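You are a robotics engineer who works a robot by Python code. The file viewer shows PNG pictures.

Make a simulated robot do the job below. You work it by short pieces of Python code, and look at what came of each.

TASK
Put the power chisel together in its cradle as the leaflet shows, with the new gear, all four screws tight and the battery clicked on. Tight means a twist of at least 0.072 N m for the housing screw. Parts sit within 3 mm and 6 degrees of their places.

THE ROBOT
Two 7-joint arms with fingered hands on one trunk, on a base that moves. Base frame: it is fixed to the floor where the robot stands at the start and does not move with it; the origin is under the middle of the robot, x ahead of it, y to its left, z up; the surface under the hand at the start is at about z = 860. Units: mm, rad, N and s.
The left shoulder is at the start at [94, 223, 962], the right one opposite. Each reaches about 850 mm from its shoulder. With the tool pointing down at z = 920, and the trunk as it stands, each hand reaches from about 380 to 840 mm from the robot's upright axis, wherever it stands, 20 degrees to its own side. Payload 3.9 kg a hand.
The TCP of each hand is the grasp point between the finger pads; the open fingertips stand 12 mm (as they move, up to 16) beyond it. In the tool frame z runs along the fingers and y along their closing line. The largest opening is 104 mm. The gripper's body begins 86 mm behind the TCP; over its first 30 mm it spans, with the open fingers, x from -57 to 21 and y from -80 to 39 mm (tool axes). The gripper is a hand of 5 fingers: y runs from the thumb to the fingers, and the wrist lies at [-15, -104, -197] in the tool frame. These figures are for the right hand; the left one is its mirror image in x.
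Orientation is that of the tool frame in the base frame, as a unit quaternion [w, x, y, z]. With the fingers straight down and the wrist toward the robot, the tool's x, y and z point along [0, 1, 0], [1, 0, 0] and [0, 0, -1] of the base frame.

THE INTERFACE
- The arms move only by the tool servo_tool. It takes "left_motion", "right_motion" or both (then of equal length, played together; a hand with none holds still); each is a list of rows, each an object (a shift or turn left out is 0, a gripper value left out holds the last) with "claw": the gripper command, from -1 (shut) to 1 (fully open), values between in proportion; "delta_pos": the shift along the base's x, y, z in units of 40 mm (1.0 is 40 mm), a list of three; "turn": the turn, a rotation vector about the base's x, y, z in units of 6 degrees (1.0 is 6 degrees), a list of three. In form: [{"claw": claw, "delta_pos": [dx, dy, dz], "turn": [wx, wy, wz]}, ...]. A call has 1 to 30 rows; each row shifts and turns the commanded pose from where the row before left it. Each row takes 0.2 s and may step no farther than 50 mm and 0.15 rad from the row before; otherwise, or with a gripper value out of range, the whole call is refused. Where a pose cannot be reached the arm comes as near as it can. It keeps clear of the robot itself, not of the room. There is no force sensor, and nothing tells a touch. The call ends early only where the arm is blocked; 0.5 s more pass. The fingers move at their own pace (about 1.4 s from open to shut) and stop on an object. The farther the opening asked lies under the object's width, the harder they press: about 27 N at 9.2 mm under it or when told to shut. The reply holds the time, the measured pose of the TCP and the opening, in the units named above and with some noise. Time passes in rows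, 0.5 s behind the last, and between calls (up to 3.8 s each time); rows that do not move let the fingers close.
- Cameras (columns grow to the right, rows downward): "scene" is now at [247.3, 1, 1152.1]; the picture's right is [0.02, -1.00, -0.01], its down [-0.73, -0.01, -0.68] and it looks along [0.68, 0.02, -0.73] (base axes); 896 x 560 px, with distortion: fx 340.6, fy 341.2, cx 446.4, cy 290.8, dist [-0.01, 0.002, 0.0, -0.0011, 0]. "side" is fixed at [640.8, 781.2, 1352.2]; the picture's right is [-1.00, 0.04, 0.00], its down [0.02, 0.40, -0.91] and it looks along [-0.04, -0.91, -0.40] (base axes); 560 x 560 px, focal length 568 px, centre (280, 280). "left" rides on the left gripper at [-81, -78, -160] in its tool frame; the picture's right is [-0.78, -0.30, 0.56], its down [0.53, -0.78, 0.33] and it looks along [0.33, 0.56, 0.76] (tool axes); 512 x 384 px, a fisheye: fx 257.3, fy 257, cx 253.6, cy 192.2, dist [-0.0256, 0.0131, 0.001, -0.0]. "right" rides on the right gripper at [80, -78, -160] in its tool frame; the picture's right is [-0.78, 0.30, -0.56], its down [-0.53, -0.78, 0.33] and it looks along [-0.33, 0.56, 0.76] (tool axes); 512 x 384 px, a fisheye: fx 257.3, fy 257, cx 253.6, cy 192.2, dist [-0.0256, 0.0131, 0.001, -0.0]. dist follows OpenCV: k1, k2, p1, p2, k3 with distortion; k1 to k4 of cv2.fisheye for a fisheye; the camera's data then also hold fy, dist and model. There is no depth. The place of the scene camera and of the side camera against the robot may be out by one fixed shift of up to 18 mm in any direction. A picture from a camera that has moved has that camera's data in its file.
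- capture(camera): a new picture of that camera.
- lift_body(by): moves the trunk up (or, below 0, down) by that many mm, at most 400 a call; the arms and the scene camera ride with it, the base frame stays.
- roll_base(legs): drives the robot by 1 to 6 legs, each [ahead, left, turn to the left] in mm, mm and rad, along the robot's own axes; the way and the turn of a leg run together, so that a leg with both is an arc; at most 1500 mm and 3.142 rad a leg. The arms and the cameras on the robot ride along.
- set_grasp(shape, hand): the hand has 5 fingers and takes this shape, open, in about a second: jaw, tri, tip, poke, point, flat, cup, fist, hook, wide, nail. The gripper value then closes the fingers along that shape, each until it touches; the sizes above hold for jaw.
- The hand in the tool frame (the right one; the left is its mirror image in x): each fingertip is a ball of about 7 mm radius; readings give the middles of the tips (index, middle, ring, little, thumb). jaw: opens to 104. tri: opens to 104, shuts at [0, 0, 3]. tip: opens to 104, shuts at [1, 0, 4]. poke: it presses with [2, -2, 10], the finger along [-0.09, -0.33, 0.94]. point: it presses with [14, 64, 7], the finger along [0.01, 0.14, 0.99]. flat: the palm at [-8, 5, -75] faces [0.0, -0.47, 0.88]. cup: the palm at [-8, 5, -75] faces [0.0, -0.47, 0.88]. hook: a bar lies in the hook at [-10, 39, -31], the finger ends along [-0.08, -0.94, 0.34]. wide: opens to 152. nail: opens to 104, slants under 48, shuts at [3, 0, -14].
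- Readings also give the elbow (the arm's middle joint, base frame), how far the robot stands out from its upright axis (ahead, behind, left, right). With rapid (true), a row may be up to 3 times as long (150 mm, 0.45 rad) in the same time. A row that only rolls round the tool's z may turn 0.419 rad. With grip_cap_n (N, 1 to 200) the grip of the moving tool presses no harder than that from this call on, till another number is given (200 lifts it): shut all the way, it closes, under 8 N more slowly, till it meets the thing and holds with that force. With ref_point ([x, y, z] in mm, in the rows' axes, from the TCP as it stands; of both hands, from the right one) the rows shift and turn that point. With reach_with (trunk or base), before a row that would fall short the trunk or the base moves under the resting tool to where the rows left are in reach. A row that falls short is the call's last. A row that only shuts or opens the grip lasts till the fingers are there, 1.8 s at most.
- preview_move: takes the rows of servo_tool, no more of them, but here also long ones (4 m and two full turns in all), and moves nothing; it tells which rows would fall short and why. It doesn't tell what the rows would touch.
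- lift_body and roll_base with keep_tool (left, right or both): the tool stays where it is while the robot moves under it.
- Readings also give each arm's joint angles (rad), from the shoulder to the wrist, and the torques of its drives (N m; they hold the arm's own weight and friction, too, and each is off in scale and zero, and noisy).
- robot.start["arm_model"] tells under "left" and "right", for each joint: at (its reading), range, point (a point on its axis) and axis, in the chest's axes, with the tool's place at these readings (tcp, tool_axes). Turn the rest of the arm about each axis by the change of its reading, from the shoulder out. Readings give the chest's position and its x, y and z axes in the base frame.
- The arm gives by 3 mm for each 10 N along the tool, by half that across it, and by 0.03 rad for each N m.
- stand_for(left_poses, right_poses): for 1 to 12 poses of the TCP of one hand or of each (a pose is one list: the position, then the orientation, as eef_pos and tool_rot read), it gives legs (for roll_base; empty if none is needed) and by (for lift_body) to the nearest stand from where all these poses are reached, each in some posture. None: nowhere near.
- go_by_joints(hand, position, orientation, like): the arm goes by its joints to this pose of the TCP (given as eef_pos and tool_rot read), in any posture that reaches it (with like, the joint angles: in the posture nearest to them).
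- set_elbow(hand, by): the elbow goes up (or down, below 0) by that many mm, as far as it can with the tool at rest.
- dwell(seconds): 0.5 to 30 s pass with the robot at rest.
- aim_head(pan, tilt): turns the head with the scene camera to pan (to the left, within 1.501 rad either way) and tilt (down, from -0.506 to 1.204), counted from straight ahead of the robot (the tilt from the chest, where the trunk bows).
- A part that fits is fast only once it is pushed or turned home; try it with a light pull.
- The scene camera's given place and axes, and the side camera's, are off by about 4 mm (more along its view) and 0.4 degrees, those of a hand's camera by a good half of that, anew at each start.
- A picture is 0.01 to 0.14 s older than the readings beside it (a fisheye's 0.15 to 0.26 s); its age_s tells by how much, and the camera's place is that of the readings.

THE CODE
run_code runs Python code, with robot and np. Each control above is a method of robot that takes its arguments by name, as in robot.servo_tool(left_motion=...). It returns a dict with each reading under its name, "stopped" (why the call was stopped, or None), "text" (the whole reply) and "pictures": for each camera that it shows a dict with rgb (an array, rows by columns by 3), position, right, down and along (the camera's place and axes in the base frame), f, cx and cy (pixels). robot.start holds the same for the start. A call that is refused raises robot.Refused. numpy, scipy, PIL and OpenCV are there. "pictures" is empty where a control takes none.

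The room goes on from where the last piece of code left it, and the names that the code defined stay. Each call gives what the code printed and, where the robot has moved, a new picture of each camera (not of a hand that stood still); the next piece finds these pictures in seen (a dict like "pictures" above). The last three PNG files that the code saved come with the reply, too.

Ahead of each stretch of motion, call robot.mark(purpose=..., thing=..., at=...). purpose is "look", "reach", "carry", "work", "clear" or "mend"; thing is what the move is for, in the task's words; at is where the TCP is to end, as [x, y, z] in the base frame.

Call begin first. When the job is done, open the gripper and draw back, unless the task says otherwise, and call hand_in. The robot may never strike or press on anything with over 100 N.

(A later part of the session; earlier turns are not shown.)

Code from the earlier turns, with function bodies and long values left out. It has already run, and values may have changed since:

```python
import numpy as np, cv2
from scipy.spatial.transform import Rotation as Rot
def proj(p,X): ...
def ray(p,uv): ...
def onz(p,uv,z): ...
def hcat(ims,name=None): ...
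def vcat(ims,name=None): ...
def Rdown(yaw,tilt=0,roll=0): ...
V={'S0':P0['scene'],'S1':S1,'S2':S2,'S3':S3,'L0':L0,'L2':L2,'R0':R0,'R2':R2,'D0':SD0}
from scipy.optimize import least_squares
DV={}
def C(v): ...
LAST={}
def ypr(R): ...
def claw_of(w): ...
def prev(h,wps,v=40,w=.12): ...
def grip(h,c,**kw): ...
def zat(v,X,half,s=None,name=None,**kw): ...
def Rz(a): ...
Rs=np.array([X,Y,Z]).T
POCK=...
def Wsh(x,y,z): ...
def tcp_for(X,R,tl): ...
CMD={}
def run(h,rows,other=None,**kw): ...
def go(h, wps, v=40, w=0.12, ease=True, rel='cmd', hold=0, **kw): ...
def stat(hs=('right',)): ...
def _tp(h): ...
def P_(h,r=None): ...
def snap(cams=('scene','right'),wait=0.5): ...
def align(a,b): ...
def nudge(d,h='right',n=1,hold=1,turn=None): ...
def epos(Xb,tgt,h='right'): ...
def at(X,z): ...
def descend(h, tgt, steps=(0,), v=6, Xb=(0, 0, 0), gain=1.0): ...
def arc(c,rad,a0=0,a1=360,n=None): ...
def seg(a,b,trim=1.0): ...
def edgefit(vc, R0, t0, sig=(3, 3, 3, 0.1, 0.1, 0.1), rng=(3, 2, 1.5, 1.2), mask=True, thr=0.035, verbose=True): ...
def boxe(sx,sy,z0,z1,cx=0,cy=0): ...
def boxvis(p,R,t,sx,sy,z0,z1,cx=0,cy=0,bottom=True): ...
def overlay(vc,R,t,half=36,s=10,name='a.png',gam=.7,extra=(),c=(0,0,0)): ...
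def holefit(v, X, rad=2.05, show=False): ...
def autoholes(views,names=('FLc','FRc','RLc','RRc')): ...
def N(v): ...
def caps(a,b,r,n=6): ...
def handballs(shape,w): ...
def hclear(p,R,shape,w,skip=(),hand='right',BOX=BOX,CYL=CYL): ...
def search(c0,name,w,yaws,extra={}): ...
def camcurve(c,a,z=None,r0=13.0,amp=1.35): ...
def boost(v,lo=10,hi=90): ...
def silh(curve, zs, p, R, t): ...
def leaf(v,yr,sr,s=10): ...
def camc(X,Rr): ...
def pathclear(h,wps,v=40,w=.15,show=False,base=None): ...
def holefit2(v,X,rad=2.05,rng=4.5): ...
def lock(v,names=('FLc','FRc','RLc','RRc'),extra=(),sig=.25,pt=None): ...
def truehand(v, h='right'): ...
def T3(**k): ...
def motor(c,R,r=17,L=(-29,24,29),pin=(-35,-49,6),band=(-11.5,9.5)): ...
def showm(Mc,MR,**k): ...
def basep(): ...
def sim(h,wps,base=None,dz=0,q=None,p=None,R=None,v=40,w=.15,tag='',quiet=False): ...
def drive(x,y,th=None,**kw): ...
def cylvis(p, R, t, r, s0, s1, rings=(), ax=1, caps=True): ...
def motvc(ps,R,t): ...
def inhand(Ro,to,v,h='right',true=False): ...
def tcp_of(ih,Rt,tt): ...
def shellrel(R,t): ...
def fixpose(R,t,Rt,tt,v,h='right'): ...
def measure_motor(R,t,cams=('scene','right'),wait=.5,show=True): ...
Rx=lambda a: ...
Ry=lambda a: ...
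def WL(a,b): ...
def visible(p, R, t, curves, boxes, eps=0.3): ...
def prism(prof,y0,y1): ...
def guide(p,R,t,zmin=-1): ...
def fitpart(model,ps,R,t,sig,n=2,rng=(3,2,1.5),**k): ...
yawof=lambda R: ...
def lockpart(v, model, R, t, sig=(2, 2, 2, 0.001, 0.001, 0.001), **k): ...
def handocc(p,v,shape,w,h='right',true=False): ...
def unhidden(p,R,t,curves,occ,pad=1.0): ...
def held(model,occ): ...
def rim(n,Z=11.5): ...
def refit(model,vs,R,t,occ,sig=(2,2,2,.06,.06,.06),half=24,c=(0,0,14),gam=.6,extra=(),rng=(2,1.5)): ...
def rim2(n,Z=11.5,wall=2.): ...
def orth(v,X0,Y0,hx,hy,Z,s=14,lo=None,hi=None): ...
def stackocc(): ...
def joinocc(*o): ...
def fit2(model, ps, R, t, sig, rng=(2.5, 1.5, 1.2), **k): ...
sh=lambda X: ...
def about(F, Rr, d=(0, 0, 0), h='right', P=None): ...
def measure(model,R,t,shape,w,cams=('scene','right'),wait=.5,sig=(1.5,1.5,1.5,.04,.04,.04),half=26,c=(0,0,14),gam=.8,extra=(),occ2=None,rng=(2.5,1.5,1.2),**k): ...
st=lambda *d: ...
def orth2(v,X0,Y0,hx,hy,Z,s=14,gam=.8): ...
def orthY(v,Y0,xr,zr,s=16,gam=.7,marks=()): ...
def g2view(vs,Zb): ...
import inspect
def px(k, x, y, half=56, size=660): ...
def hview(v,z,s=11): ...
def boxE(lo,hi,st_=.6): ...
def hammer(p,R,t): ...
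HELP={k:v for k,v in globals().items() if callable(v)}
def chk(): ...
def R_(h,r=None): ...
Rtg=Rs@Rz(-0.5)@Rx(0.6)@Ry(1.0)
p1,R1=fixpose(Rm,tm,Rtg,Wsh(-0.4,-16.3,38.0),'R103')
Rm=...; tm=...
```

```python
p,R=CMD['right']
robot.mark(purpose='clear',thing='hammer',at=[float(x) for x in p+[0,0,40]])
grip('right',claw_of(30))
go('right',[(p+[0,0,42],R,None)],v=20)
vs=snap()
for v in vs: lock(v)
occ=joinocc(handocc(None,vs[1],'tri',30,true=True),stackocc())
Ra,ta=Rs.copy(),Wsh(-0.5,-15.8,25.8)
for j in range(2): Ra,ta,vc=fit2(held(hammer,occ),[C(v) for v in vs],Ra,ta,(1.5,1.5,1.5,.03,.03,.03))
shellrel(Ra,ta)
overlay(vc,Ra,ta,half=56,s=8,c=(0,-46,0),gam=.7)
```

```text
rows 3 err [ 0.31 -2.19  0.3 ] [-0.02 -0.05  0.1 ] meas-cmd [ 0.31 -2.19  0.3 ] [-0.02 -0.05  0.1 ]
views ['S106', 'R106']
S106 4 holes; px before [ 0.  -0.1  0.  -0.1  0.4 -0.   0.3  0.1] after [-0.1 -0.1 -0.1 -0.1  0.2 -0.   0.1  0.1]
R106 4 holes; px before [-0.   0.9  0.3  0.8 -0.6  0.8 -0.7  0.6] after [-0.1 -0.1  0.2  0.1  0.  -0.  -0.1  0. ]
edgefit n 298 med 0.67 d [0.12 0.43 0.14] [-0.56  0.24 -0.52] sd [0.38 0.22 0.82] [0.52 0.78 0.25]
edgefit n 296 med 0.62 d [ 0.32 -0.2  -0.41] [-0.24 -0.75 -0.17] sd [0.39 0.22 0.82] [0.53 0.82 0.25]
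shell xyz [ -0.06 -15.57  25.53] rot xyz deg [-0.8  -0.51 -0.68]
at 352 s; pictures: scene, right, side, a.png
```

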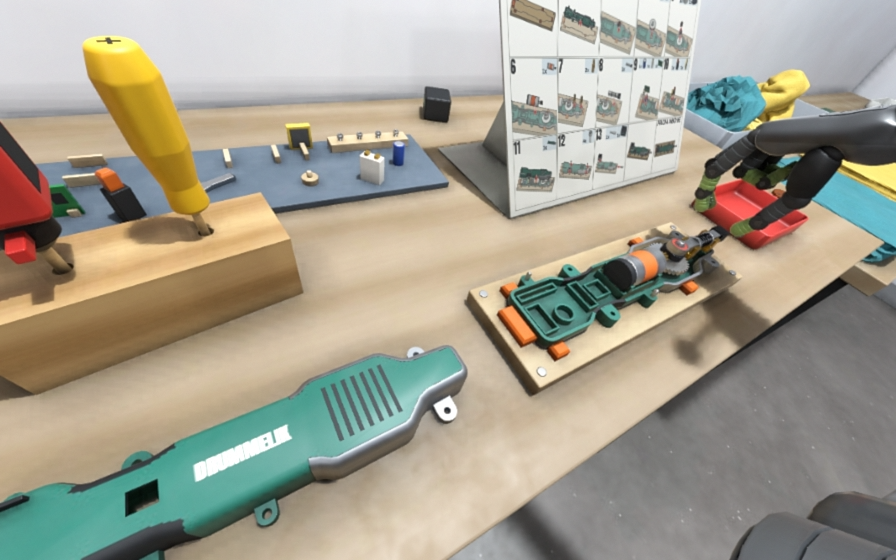

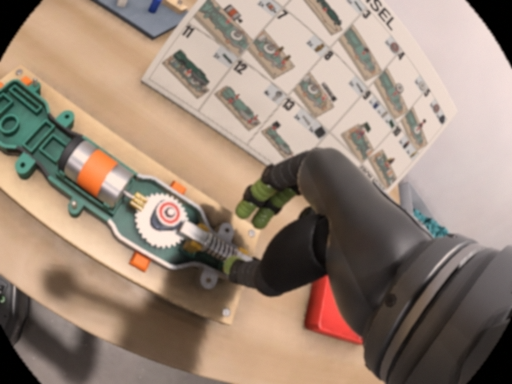

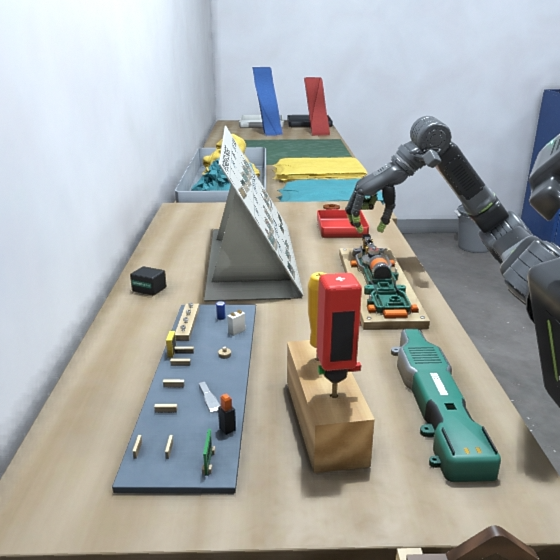

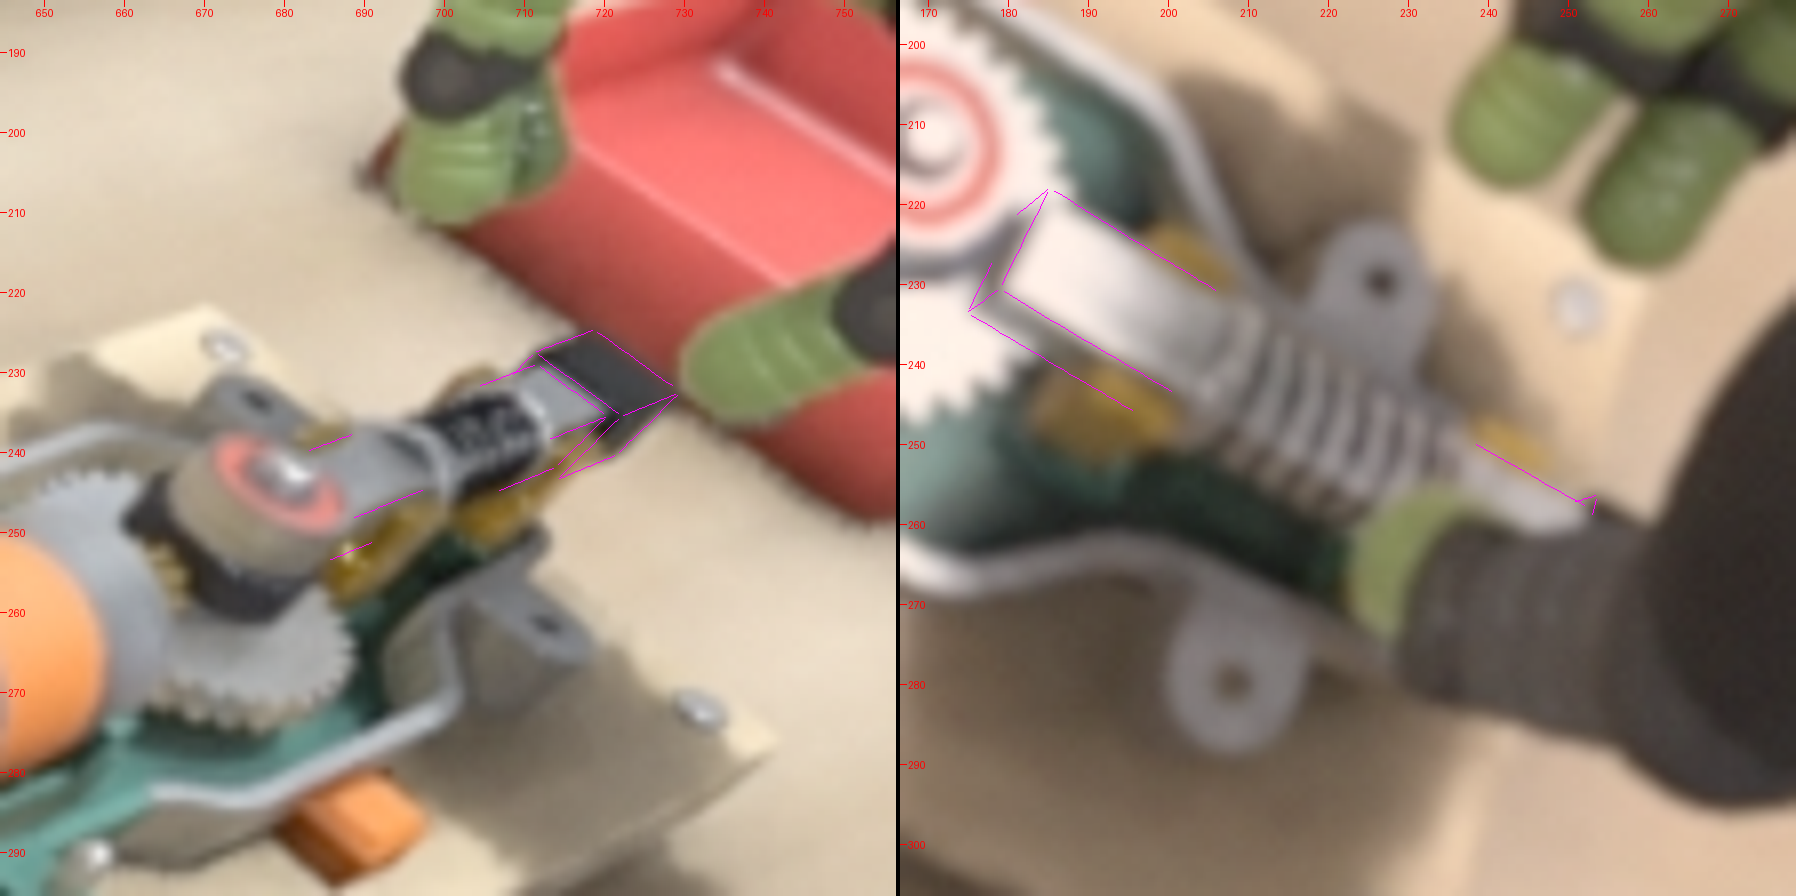

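```python
def best(X,n=6,cams='RSDL',skip=()):
    L=[]
    for k in V:
        if k[0] not in cams or k in skip: continue
        try:
            p=C(k); uv=proj(p,np.array(X,float)); h,w=p['rgb'].shape[:2]; d=np.linalg.norm(p['position']-X)
            if 15<uv[0]<w-15 and 15<uv[1]<h-15 and np.dot(X-p['position'],p['along'])>0:
                if k[0]=='R' and (uv[0]>245 and uv[1]>150 and uv[1]<340 and uv[1]-150>(uv[0]-330)*.6): continue
                L.append((round(d),k,p['position'].round(),uv.round()))
        except Exception as e: pass
    L.sort(key=lambda x:x[0]); return L[:n]
for nm,X in dict(cap=(713,-111,885),blk=(685,-60,890),flt=(786,3,886),pcb=(715,255,885),sw=(692,197,890)).items():
    print(nm,[(l[1],l[0]) for l in best(np.array(X,float),12)])
X=np.array([697,-82,888.])
ims=[zat(k,X,55,gam=.8).resize((440,440)) for k in ['R100','R46','R45','R73','S106','D99']]
vcat([hcat(ims[:3]),hcat(ims[3:])],'a.png')
```

```text
cap [('R23', 177), ('R22', 186), ('R21', 199), ('R24', 207), ('R47', 220), ('R44', 246), ('R45', 247), ('R36', 252), ('R37', 262), ('R73', 341), ('R72', 343), ('R102', 371)]
blk [('R52', 161), ('R53', 161), ('R23', 162), ('R21', 167), ('R22', 172), ('R46', 176), ('R43', 185), ('R24', 194), ('R42', 194), ('R47', 199), ('R44', 224), ('R45', 225)]
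flt [('R21', 180), ('R23', 194), ('R22', 203), ('R24', 222), ('R82', 224), ('R81', 225), ('R43', 242), ('R73', 343), ('R72', 346), ('R30', 384), ('R31', 385), ('R27', 388)]
pcb [('R62', 189), ('R102', 205), ('R100', 207), ('R101', 207), ('R63', 217), ('R61', 226), ('R60', 233), ('R42', 309), ('R36', 328), ('R37', 332), ('R53', 342), ('R52', 344)]
sw [('R102', 193), ('R62', 194), ('R100', 195), ('R101', 195), ('R63', 222), ('R61', 229), ('R60', 236), ('R42', 257), ('R36', 275), ('R37', 281), ('R73', 283), ('R53', 285)]
at 352 s; pictures: a.png
```

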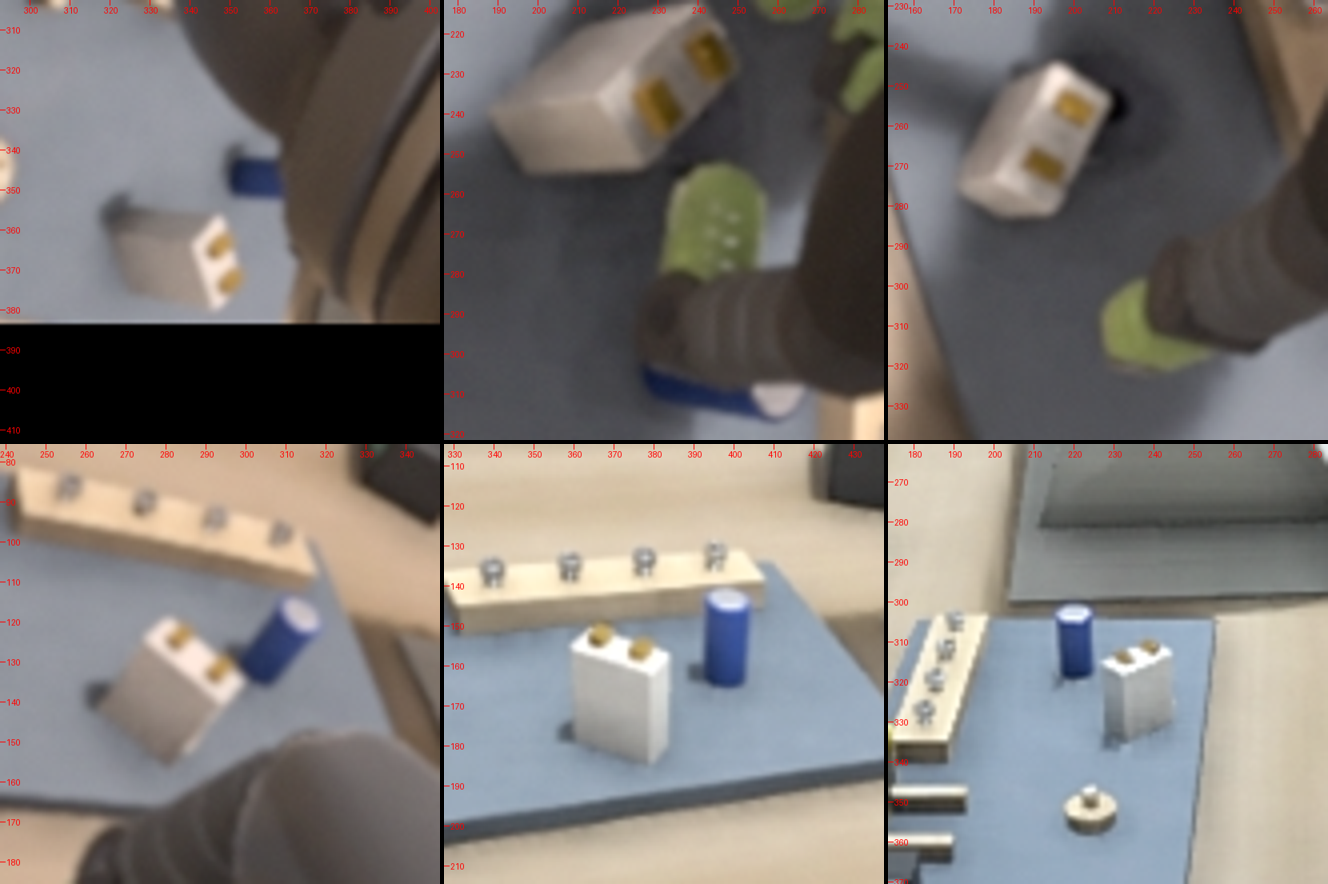

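```python
def boxm(sx,sy,sz,zmin=-1):
    def m(p,R,t):
        lo,hi=(-sx/2,-sy/2,0),(sx/2,sy/2,sz); E=boxE(lo,hi); E=[e[e[:,2]>zmin] for e in E]; E=[e for e in E if len(e)>2]
        return visible(p,R,t,E,[(lo,hi)])
    return m
def edgepts(p,R,t,curves,rng=1.5,thr=.03):
    # strongest edge along the normal of each model point: returns model points, normals (px) and found px
    out=[]; im=p['rgb'].astype(np.float32); lg=np.log(im+12)
    ss=np.arange(-rng,rng+.01,.1)
    for cv in curves:
        uv=proj(p,t+cv@R.T); tg=np.gradient(uv,axis=0); nrm=np.linalg.norm(tg,axis=1)
        if nrm.sum()<2: continue
        tg/=nrm[:,None]+1e-9; n=np.c_[-tg[:,1],tg[:,0]]
        def S(o): 
            q=uv[:,None,:]+n[:,None,:]*(ss[None,:,None]+o); return cv2.remap(im,q[...,0].astype(np.float32),q[...,1].astype(np.float32),cv2.INTER_CUBIC)
        a,b=S(.6),S(-.6); g=np.linalg.norm(a-b,axis=2)/255
        k=g.argmax(1); ok=(k>0)&(k<len(ss)-1)&(g.max(1)>thr)
        for i in np.where(ok)[0]: out.append((cv[i],n[i],uv[i]+n[i]*ss[k[i]],nrm[i]))
    return out
def fitsize(mk,dims,ps,R,t,sigd=(1.5,1.5,1.5),sig=(3,3,.3,.001,.001,.1),rngs=(2.5,1.5,1.2),occ=None):
    dims=np.array(dims,float); d0=dims.copy(); R0,t0=R.copy(),t.copy(); x=np.zeros(9)
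    for rg in rngs:
        obs=[]
        for p in ps:
            m=mk(*dims); cv=m(p,R,t) if occ is None else held(m,occ)(p,R,t); e=edgepts(p,R,t,cv,rg)
            if e: obs.append((p,np.array([o[0] for o in e])/dims,np.array([o[1] for o in e]),np.array([o[2] for o in e]),np.sqrt(np.minimum(1,[o[3] for o in e]))))
        sg=np.r_[sig,sigd]
        def un(x): y=x*sg; return Rot.from_rotvec(y[3:6]).as_matrix()@R0,t0+y[:3],d0+y[6:]
        def f(x):
            Rr,tt,dd=un(x); return np.r_[np.concatenate([w_*((proj(p,tt+(U*dd)@Rr.T)-q)*n).sum(1)/.6 for p,U,n,q,w_ in obs]),x]
        x=least_squares(f,x,loss='soft_l1').x; R,t,dims=un(x)
    print('t',t.round(2),'rot',np.degrees(Rot.from_matrix(R).as_rotvec()).round(1),'dims',dims.round(2),'n',[len(o[1]) for o in obs],'med',np.median(np.abs(f(x)[:-9])).round(2))
    return R,t,dims
vv=['R46','R45','R73','S106','D99','R100']
RB,tB,dB=fitsize(boxm,(28,14,36),[C(v) for v in vv],Rz(43),np.array([685,-60.5,869.4]))
overlay([(C(v),boxm(*dB)(C(v),RB,tB)) for v in vv[:4]],RB,tB,half=28,s=8,c=(0,0,18))
```

```text
(p, R, t, r, s0, s1, rings=(), ax=1, caps=True)
t [684.41 -60.02 869.6 ] rot [-0.1 -0.1 43.3] dims [26.76 13.66 35.09] n [180, 162, 181, 185, 195, 201] med 0.56
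at 352 s; pictures: a.png
```

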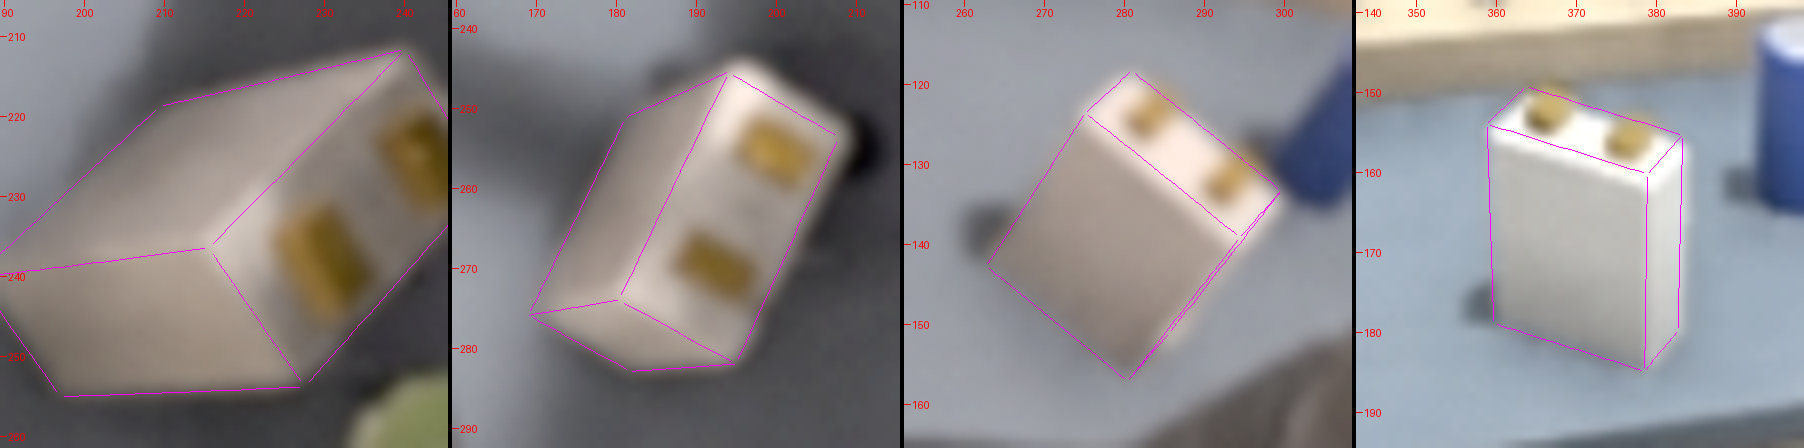

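```python
def cylm(dx,dy,sz):
    return lambda p,R,t: cylvis(p,R,t,(dx+dy)/4,0,sz,ax=2)
vv=['R73','R72','S106','D99','R21','R24']
RC,tC,dC=fitsize(cylm,(15,15,30.3),[C(v) for v in vv[:4]],np.eye(3),np.array([713,-111.4,869.4]),sig=(3,3,.3,.001,.001,.001))
overlay([(C(v),cylm(*dC)(C(v),RC,tC)) for v in vv],RC,tC,half=22,s=7,c=(0,0,15))
ims=[zat(k,np.array([715,255,885.]),38,gam=.7).resize((330,330)) for k in ['R100','R62','S106','D99']]
ims2=[zat(k,np.array([692,197,890.]),34,gam=.7).resize((330,330)) for k in ['R100','R62','S106','D99']]
ims3=[zat(k,np.array([786,3,886.]),30,gam=.7).resize((330,330)) for k in ['R21','R82','S106','D99']]
vcat([hcat(ims),hcat(ims2),hcat(ims3)],'b.png')
```

```text
t [ 713.54 -111.4   869.5 ] rot [ 0. -0.  0.] dims [13.67 15.17 29.18] n [106, 97, 102, 108] med 0.35
at 352 s; pictures: a.png, b.png
```

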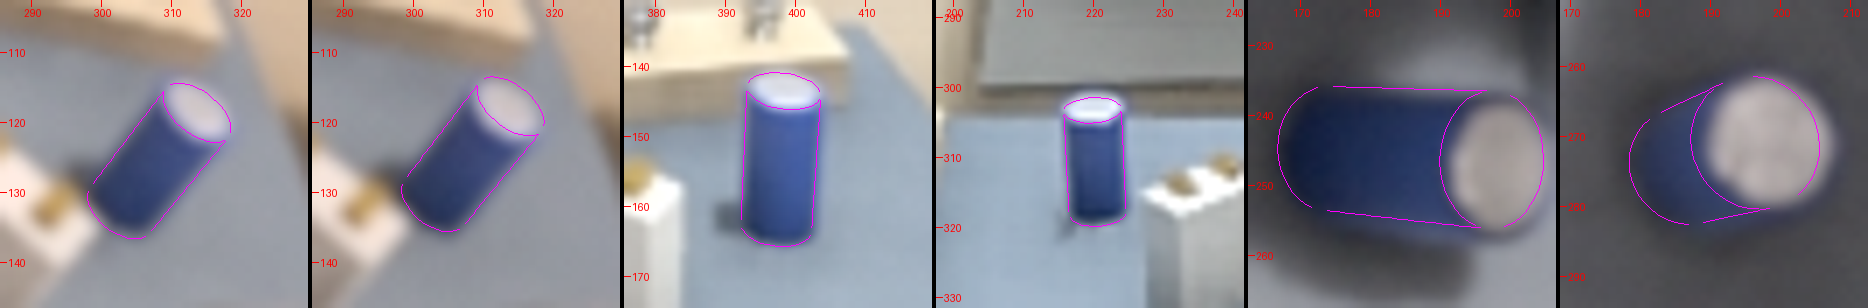

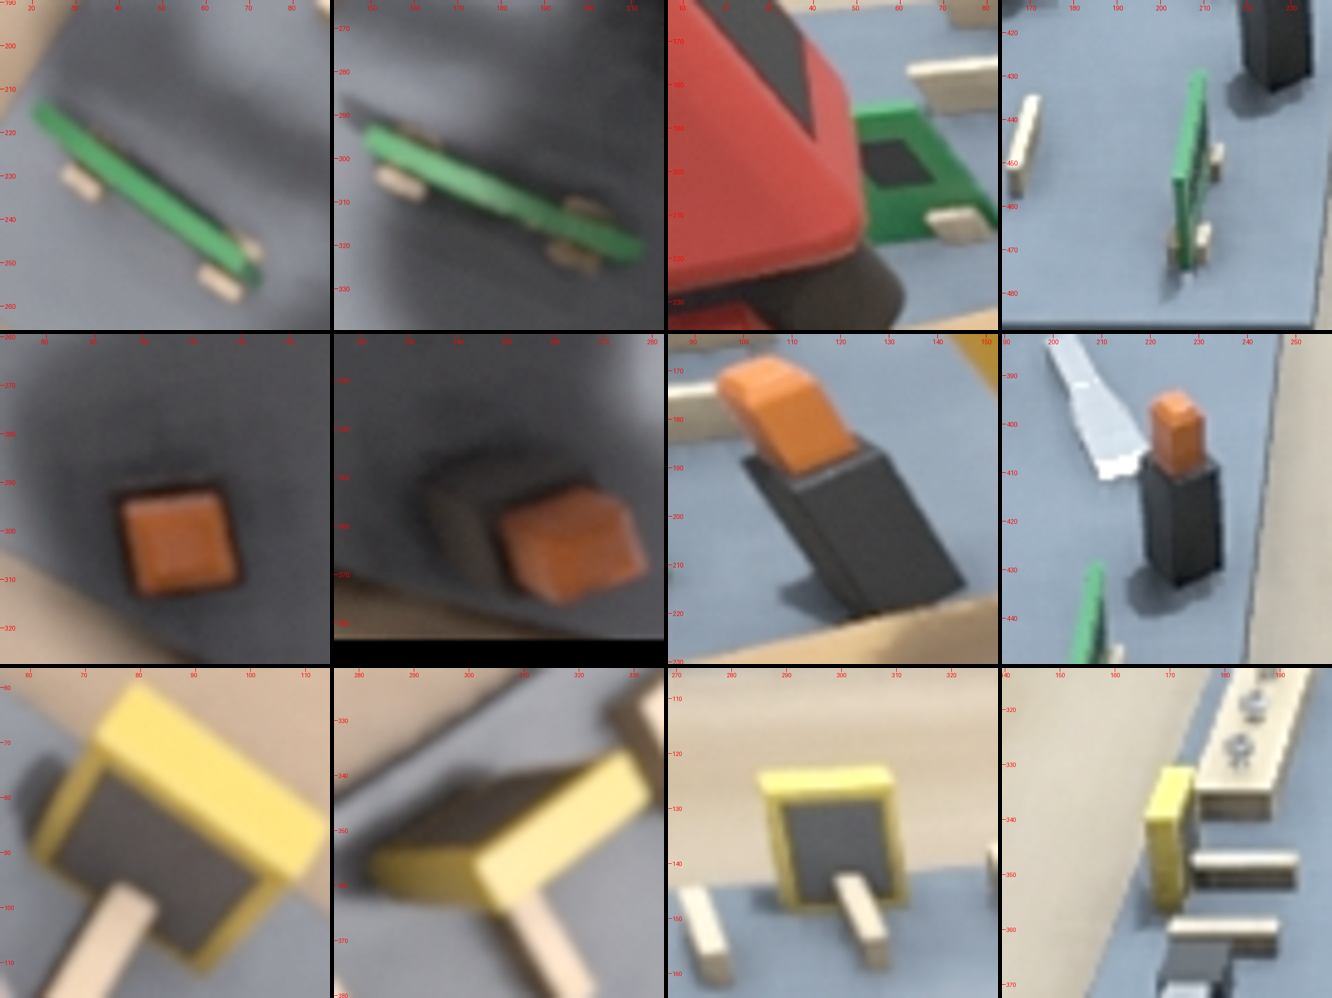

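```python
vv=['R100','R62','D99','R42','R36']
RP,tP,dP=fitsize(boxm,(3.5,45,30),[C(v) for v in vv],Rz(-2.3),np.array([712,250,869.4]),sigd=(1,3,3),sig=(4,4,.3,.001,.001,.1),rngs=(4,2.5,1.5,1.2))
overlay([(C(v),boxm(*dP)(C(v),RP,tP)) for v in vv+['S106']],RP,tP,half=34,s=4.5,c=(0,0,15),name='a.png')
vv=['R21','R82','S106','D99','R73']
RF,tF,dF=fitsize(boxm,(8,30,32),[C(v) for v in vv],Rz(-2.3),np.array([786,3,869.4]),rngs=(3,1.5,1.2))
overlay([(C(v),boxm(*dF)(C(v),RF,tF)) for v in vv],RF,tF,half=28,s=6,c=(0,0,15),name='b.png')
ims=[orth2(v,0,188,38,38,11.5,s=6) for v in ['S106','R106','R71']]
ims2=[orth2(v,0,135,30,26,11.5,s=7.6) for v in ['S106','R106','R71']]
vcat([hcat(ims),hcat(ims2)],'c.png')
```

```text
t [710.22 246.8  869.69] rot [-0.   0.  -3.4] dims [ 2.06 59.18 32.63] n [119, 97, 153, 164, 175] med 0.55
t [785.71   2.78 871.67] rot [ 0.  -0.  -4.5] dims [ 9.09 29.68 29.77] n [159, 161, 180, 154, 152] med 0.52
at 352 s; pictures: a.png, b.png, c.png
```

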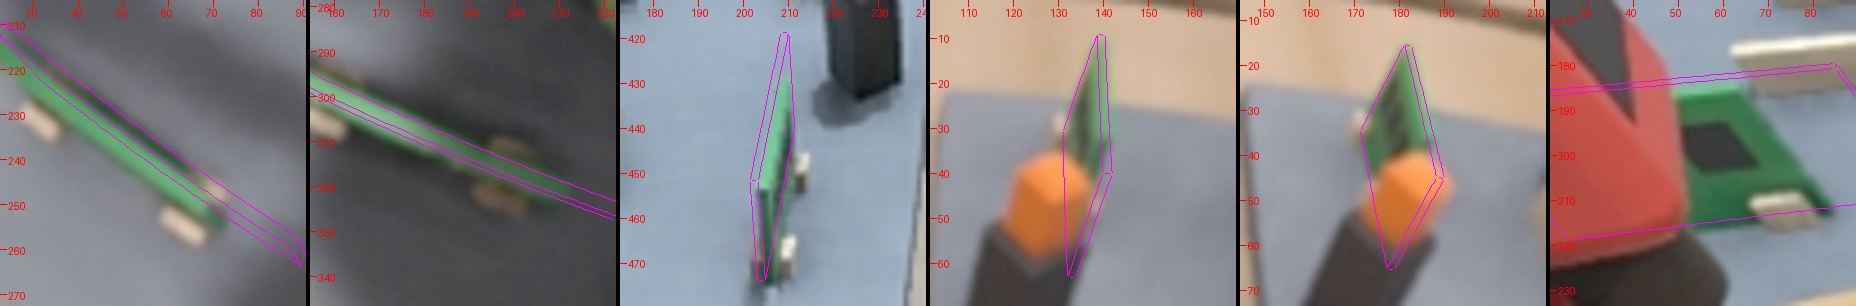

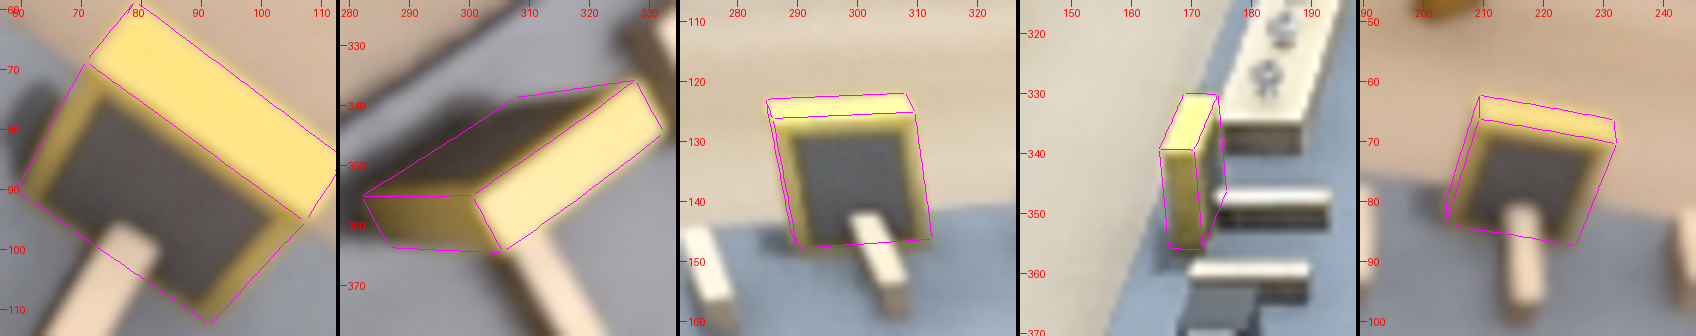

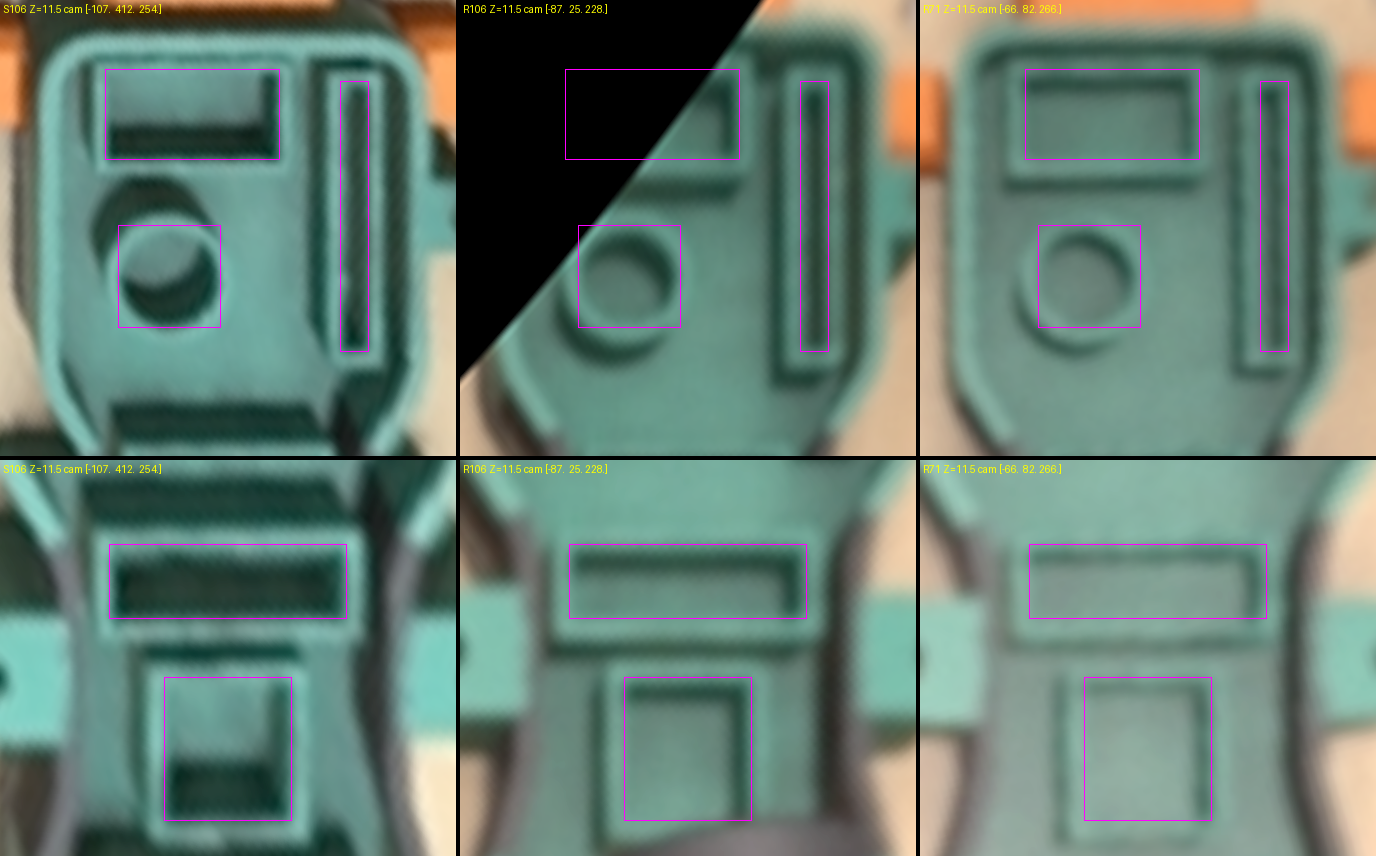

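```python
print([(l[1],l[0],l[1] in DV) for l in best(Wsh(0,190,11),24)])
vv=['R14','R16','R64','R70','R35','R25']
vcat([hcat([orth2(v,0,170,38,56,10.8,s=5.6) for v in vv[:3]]),hcat([orth2(v,0,170,38,56,10.8,s=5.6) for v in vv[3:]])],'a.png')
```

```text
[('R27', 157, False), ('R32', 160, False), ('R26', 172, True), ('R29', 175, False), ('R28', 177, False), ('R66', 240, True), ('R68', 244, True), ('R65', 246, True), ('R69', 246, True), ('R70', 247, True), ('R67', 249, True), ('R64', 252, True), ('R76', 257, True), ('R77', 257, True), ('R79', 257, True), ('R59', 258, True), ('R78', 258, True), ('R75', 262, True), ('R74', 274, True), ('S17', 275, False), ('S19', 275, True), ('S14', 277, True), ('S15', 278, True), ('S16', 278, True)]
at 352 s; pictures: a.png
```

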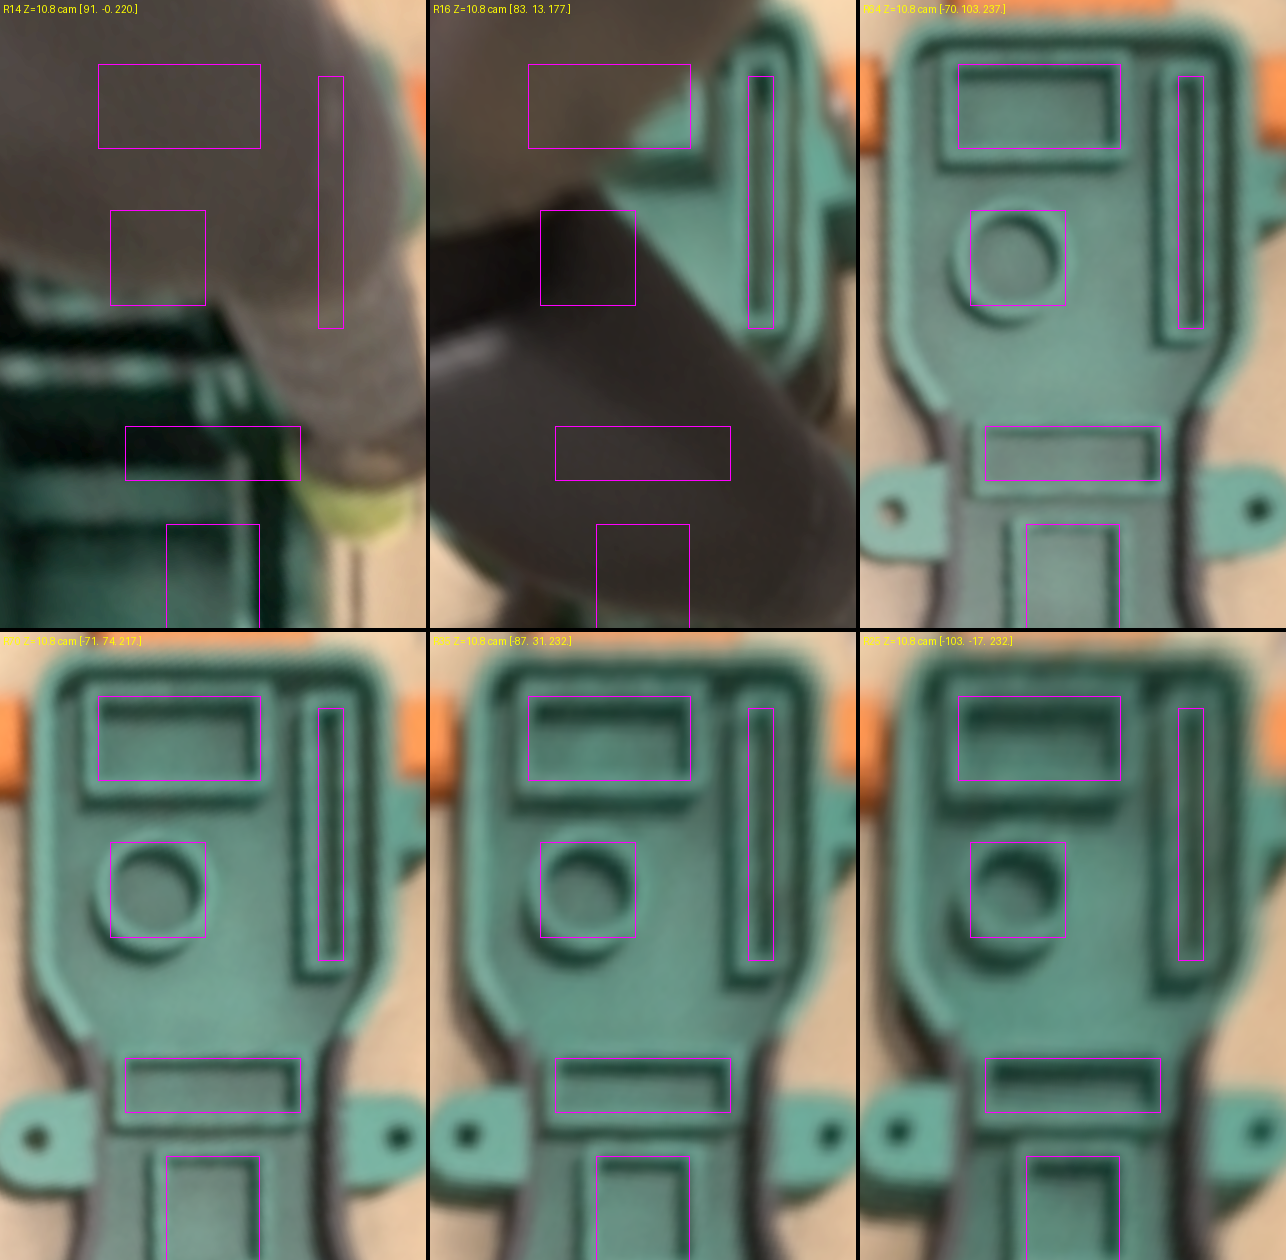

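```python
from scipy.ndimage import gaussian_filter
def rays(p,box,ss=4):
    u=np.arange(box[0],box[2]+1); v=np.arange(box[1],box[3]+1)
    U,W=np.meshgrid((np.arange(len(u)*ss)+.5)/ss-.5+u[0],(np.arange(len(v)*ss)+.5)/ss-.5+v[0])
    return U,W
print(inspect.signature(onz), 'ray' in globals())
print(onz(C('S106'),np.array([530.,300.]),890))
try: print(onz(C('S106'),np.array([[530.,300.],[531,300]]),890))
except Exception as e: print('no vec',e)
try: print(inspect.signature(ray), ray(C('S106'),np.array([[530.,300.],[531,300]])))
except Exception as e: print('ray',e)
print({k:v for k,v in C('S106').items() if k not in('rgb','rd')})
```

```text
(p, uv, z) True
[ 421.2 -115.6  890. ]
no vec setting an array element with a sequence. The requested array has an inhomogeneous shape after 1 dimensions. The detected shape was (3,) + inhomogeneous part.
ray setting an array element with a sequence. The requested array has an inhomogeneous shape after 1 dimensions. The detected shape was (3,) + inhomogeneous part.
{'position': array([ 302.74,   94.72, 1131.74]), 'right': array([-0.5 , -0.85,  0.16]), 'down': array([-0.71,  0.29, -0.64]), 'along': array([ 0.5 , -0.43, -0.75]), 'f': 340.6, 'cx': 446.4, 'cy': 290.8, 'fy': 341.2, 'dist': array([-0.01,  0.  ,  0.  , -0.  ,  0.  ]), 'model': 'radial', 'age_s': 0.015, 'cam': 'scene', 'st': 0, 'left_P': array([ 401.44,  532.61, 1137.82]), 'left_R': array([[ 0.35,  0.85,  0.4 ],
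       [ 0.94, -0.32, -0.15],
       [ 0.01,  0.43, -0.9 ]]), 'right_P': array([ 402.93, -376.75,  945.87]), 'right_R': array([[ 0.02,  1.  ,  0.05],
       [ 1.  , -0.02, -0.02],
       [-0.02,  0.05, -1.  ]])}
at 352 s; pictures: none, as the robot has not moved
```

```python
from scipy.interpolate import RectBivariateSpline
def raygrid(p,box,ss):
    u0,v0,u1,v1=box; us=np.linspace(u0-1,u1+1,6); vs_=np.linspace(v0-1,v1+1,6)
    def rr(u,v):
        r=ray(p,np.array([u,v])); r=r[1] if isinstance(r,tuple) else r; return r/np.linalg.norm(r)
    G=np.array([[rr(u,v) for u in us] for v in vs_])
    U=(np.arange((u1-u0+1)*ss)+.5)/ss-.5+u0; W=(np.arange((v1-v0+1)*ss)+.5)/ss-.5+v0
    return np.stack([RectBivariateSpline(vs_,us,G[...,k])(W,U) for k in range(3)],-1)
def hitbox(o,D,lo,hi):
    with np.errstate(divide='ignore',invalid='ignore'): a=(np.array(lo)-o)/D; b=(np.array(hi)-o)/D
    n=np.minimum(a,b); f=np.maximum(a,b); t0=n.max(-1); t1=f.min(-1); return t0,t1,n.argmax(-1),f.argmin(-1)
def pocketlab(o,D,x,kind):
    cx,cy,Z,sx,sy,wt=x; zf=3.3
    at_=lambda z:o[:2]+D[...,:2]*((z-o[2])/D[...,2])[...,None]-[cx,cy]
    A=at_(Z); B=at_(zf); lab=np.zeros(D.shape[:2],int)
    if kind=='box':
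        t0,t1,fa,_=hitbox(o,D,(cx-sx/2-wt,cy-sy/2-wt,zf),(cx+sx/2+wt,cy+sy/2+wt,Z)); h=t1>t0
        lab[h]=1+fa[h]
        ins=(abs(A[...,0])<sx/2)&(abs(A[...,1])<sy/2); _,_,_,fb=hitbox(o,D,(cx-sx/2,cy-sy/2,zf),(cx+sx/2,cy+sy/2,Z)); lab[ins]=4+fb[ins]
    else:
        r=sx/2; d=B-A; s=np.clip(-(A*d).sum(-1)/(d*d).sum(-1),0,1); dm=np.linalg.norm(A+s[...,None]*d,axis=-1); ra=np.linalg.norm(A,axis=-1)
        lab[dm<r+wt]=1; lab[ra<r+wt]=3; lab[ra<r]=4; lab[(ra<r)&(np.linalg.norm(B,axis=-1)<r)]=6
    return lab
def photres(lab,nl,img,mask,ss,blur):
    H,W=img.shape[:2]; F=[]
    for k in range(nl):
        m=(lab==k).astype(np.float32)
        if m.sum()==0: continue
        F.append(cv2.resize(cv2.GaussianBlur(m,(0,0),blur*ss),(W,H),interpolation=cv2.INTER_AREA)[mask])
    F=np.array(F).T; yy,xx=np.nonzero(mask); xx=(xx-xx.mean())/W; yy=(yy-yy.mean())/H
    F=np.c_[F,F*xx[:,None],F*yy[:,None]]; k=F.shape[1]//3
    c=np.linalg.solve(F.T@F+np.diag([1e-3]*k+[.02]*2*k),F.T@img[mask]); return (F@c-img[mask]),F@c
def fitpocket(name,vv,kind='box',Z=11,show=None):
    cx,cy,sx,sy=POCK[name]; x0=np.array([cx,cy,Z,sx-.5,sy-.5,2.3]); ss=5; data=[]
    for v in vv:
        p=C(v); cs=np.array([Wsh(cx+a*(sx/2+5),cy+b*(sy/2+5),Z) for a in(-1,1) for b in(-1,1)]); uv=proj(p,cs)
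        box=[int(uv[:,0].min())-3,int(uv[:,1].min())-3,int(uv[:,0].max())+4,int(uv[:,1].max())+4]
        D=raygrid(p,box,ss)@Rs; o=sh(p['position']); Dc=D[ss//2::ss,ss//2::ss]; A=o[:2]+Dc[...,:2]*((Z-o[2])/Dc[...,2])[...,None]-[cx,cy]
        mask=((abs(A[...,0])<sx/2+3.4)&(abs(A[...,1])<sy/2+3.4)) if kind=='box' else np.linalg.norm(A,axis=-1)<sx/2+4
        data.append((o,D,p['rgb'][box[1]:box[3]+1,box[0]:box[2]+1].astype(float),mask,.55 if v[0]=='S' else .9))
    f=lambda x:np.concatenate([photres(pocketlab(o,D,x,kind),7,im,m,ss,bl)[0].ravel()/6 for o,D,im,m,bl in data]+[(x-x0)/1.0])
    x=x0.copy()
    for it in range(7):
        r=f(x); J=np.array([(f(x+e*.2)-f(x-e*.2))/.4 for e in np.eye(6)]).T; x=x-np.linalg.lstsq(J,r,rcond=None)[0]
    print(name,vv,'c',x[:2].round(2),'Z %.2f'%x[2],'inner',x[3:5].round(2),'wall %.2f'%x[5],'rms %.1f'%(6*np.sqrt((r**2).mean()))); return x
for nm,kind in (('cap','cyl'),('blk','box'),('pcb','box'),('flt','box'),('sw','box')):
    fitpocket(nm,['S106','R64','R70'],kind); fitpocket(nm,['S99','S15','R71'],kind)
```

```text
cap ['S106', 'R64', 'R70'] c [-10.15 179.72] Z 11.45 inner [16.61 16.5 ] wall 2.17 rms 5.0
cap ['S99', 'S15', 'R71'] c [-10.04 180.3 ] Z 12.04 inner [16.76 16.5 ] wall 1.92 rms 17.5
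blk ['S106', 'R64', 'R70'] c [ -6.02 206.78] Z 11.01 inner [28.77 15.68] wall 1.90 rms 7.4
blk ['S99', 'S15', 'R71'] c [ -5.69 206.77] Z 11.67 inner [28.19 14.56] wall 1.76 rms 18.0
pcb ['S106', 'R64', 'R70'] c [ 20.85 189.78] Z 11.64 inner [ 4.84 44.59] wall 2.05 rms 5.2
pcb ['S99', 'S15', 'R71'] c [ 20.76 189.93] Z 11.88 inner [ 5.26 44.  ] wall 1.76 rms 11.9
flt ['S106', 'R64', 'R70'] c [ -0.17 144.82] Z 11.61 inner [30.49  9.84] wall 2.28 rms 5.8
flt ['S99', 'S15', 'R71'] c [  0.01 144.78] Z 11.56 inner [31.17 10.72] wall 1.33 rms 12.2
sw ['S106', 'R64', 'R70'] c [ -0.16 122.66] Z 11.41 inner [17.07 19.04] wall 1.86 rms 5.1
sw ['S99', 'S15', 'R71'] c [ -0.18 122.58] Z 11.50 inner [16.92 18.45] wall 2.00 rms 10.8
at 352 s; pictures: none, as the robot has not moved
```

```python
POCK.update(cap=(-10.1,179.8,16.6,16.6),blk=(-6.0,206.8,28.8,14.8),pcb=(20.85,189.8,4.8,44.7),flt=(-0.15,144.8,30.7,9.8),sw=(-0.16,122.7,16.9,18.9))
Rg=Rdown(0,0,0); pg=tcp_for(np.array([713.5,-111.4,889.8]),Rg,np.array([0,1.2,3.5]))-np.array([-0.6,-2.5,1.4])
p,R=CMD['right']
w=[(np.array([450,-270,975.]),Rg,None),(np.array([590,-115,965.]),Rg,None),(pg+[-18,3,48],Rg,None),(pg+[0,0,26],Rg,claw_of(36))]
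sim('right',w+[(pg,Rg,None)]); prev('right',w,v=36)
```

```text
rows 13 ikerr 0.000 margin (0.26, 6, 2) {'leafL': (35, 'little', 9)} q [ 2.14  0.86 -1.54  1.6   1.31 -1.32  0.76] elbow [ 381. -312. 1018.]
every row is in reach
right fingertips at the last pose, as now bent (base frame): [[734.0, -99.0, 915.0], [734.0, -116.0, 915.0], [705.0, -133.0, 974.0], [704.0, -144.0, 980.0], [689.0, -108.0, 915.0]]
at 352 s; pictures: scene, side
```

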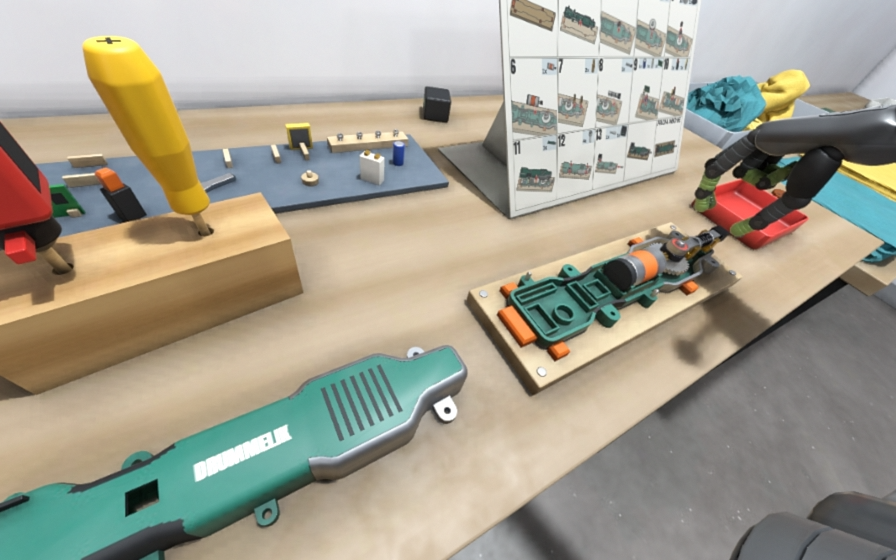

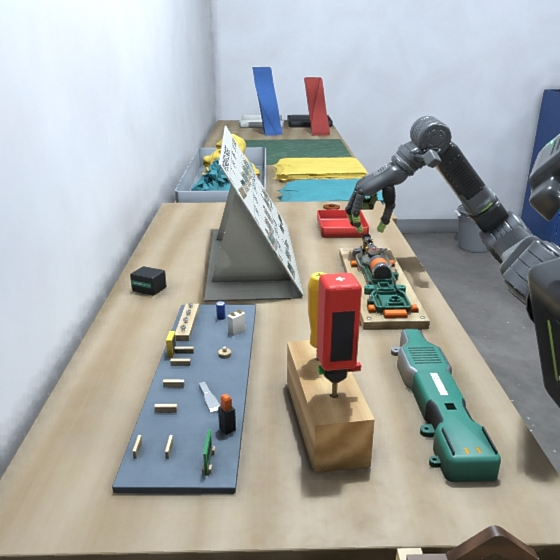

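```python
robot.mark(purpose='reach',thing='capacitor',at=[float(x) for x in pg])
go('right',w,v=36,w=.12)
vs=snap(('scene','right','side'))
stat()
def pregrasp(model,R,t,v,shape,w_,half=26,c=(0,0,15),sig=(3,3,.2,.001,.001,.001),extra=()):
    occ=handocc(None,v,shape,w_); Ra,ta=R,t
    for j in range(2): Ra,ta,vc=fit2(held(model,occ),[C(v)],Ra,ta,sig)
    P,Rh=V[v]['right_P'],V[v]['right_R']
    print('seen at',ta.round(2),'shift',(ta-t).round(2),'yaw',np.degrees(Rot.from_matrix(Ra).as_rotvec()).round(1),'in tool',(Rh.T@(ta-P)).round(2))
    overlay(vc+[(C(e),model(C(e),Ra,ta)) for e in extra],Ra,ta,half=half,s=int(450/half/(1+.3*len(extra))),c=c,gam=.7); return Ra,ta
capm=cylm(15.2,15.2,30)
Ra,ta=pregrasp(capm,np.eye(3),np.array([713.5,-111.4,869.4]),vs[1],'tri',36,extra=[vs[0],vs[2]])
print(LAST['right_fingertips'])
```

```text
rows 15 err [-0.33 -2.43  0.75] [ 0.1  -0.14 -0.07] meas-cmd [-0.33 -2.43  0.75] [ 0.1  -0.14 -0.07]
views ['S107', 'R107', 'D107']
right t 356.4 [ 712.64 -111.43  918.73] ypr [-0.09 -0.13  0.1 ] open 32.6 q [ 2.17  0.85 -1.5   1.57  1.34 -1.37  0.74] m-c [-0.26 -2.53  0.83]
edgefit n 96 med 0.68 d [-0.33 -2.01 -0.03] [-0.   -0.01 -0.  ] sd [0.17 0.15 0.21] [0.06 0.06 0.06]
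edgefit n 97 med 0.62 d [ 0.02 -0.01 -0.03] [ 0.   -0.01  0.  ] sd [0.17 0.15 0.21] [0.06 0.06 0.06]
seen at [ 713.18 -113.42  869.34] shift [-0.32 -2.02 -0.06] yaw [-0. -0. -0.] in tool [-2.08  0.44 49.38]
[[8.4, 25.2, 3.6], [-7.9, 25.4, 4.3], [-24.9, -7.0, -54.8], [-35.1, -8.5, -61.6], [0.5, -26.4, 3.9]]
at 356 s; pictures: scene, right, side, a.png
```

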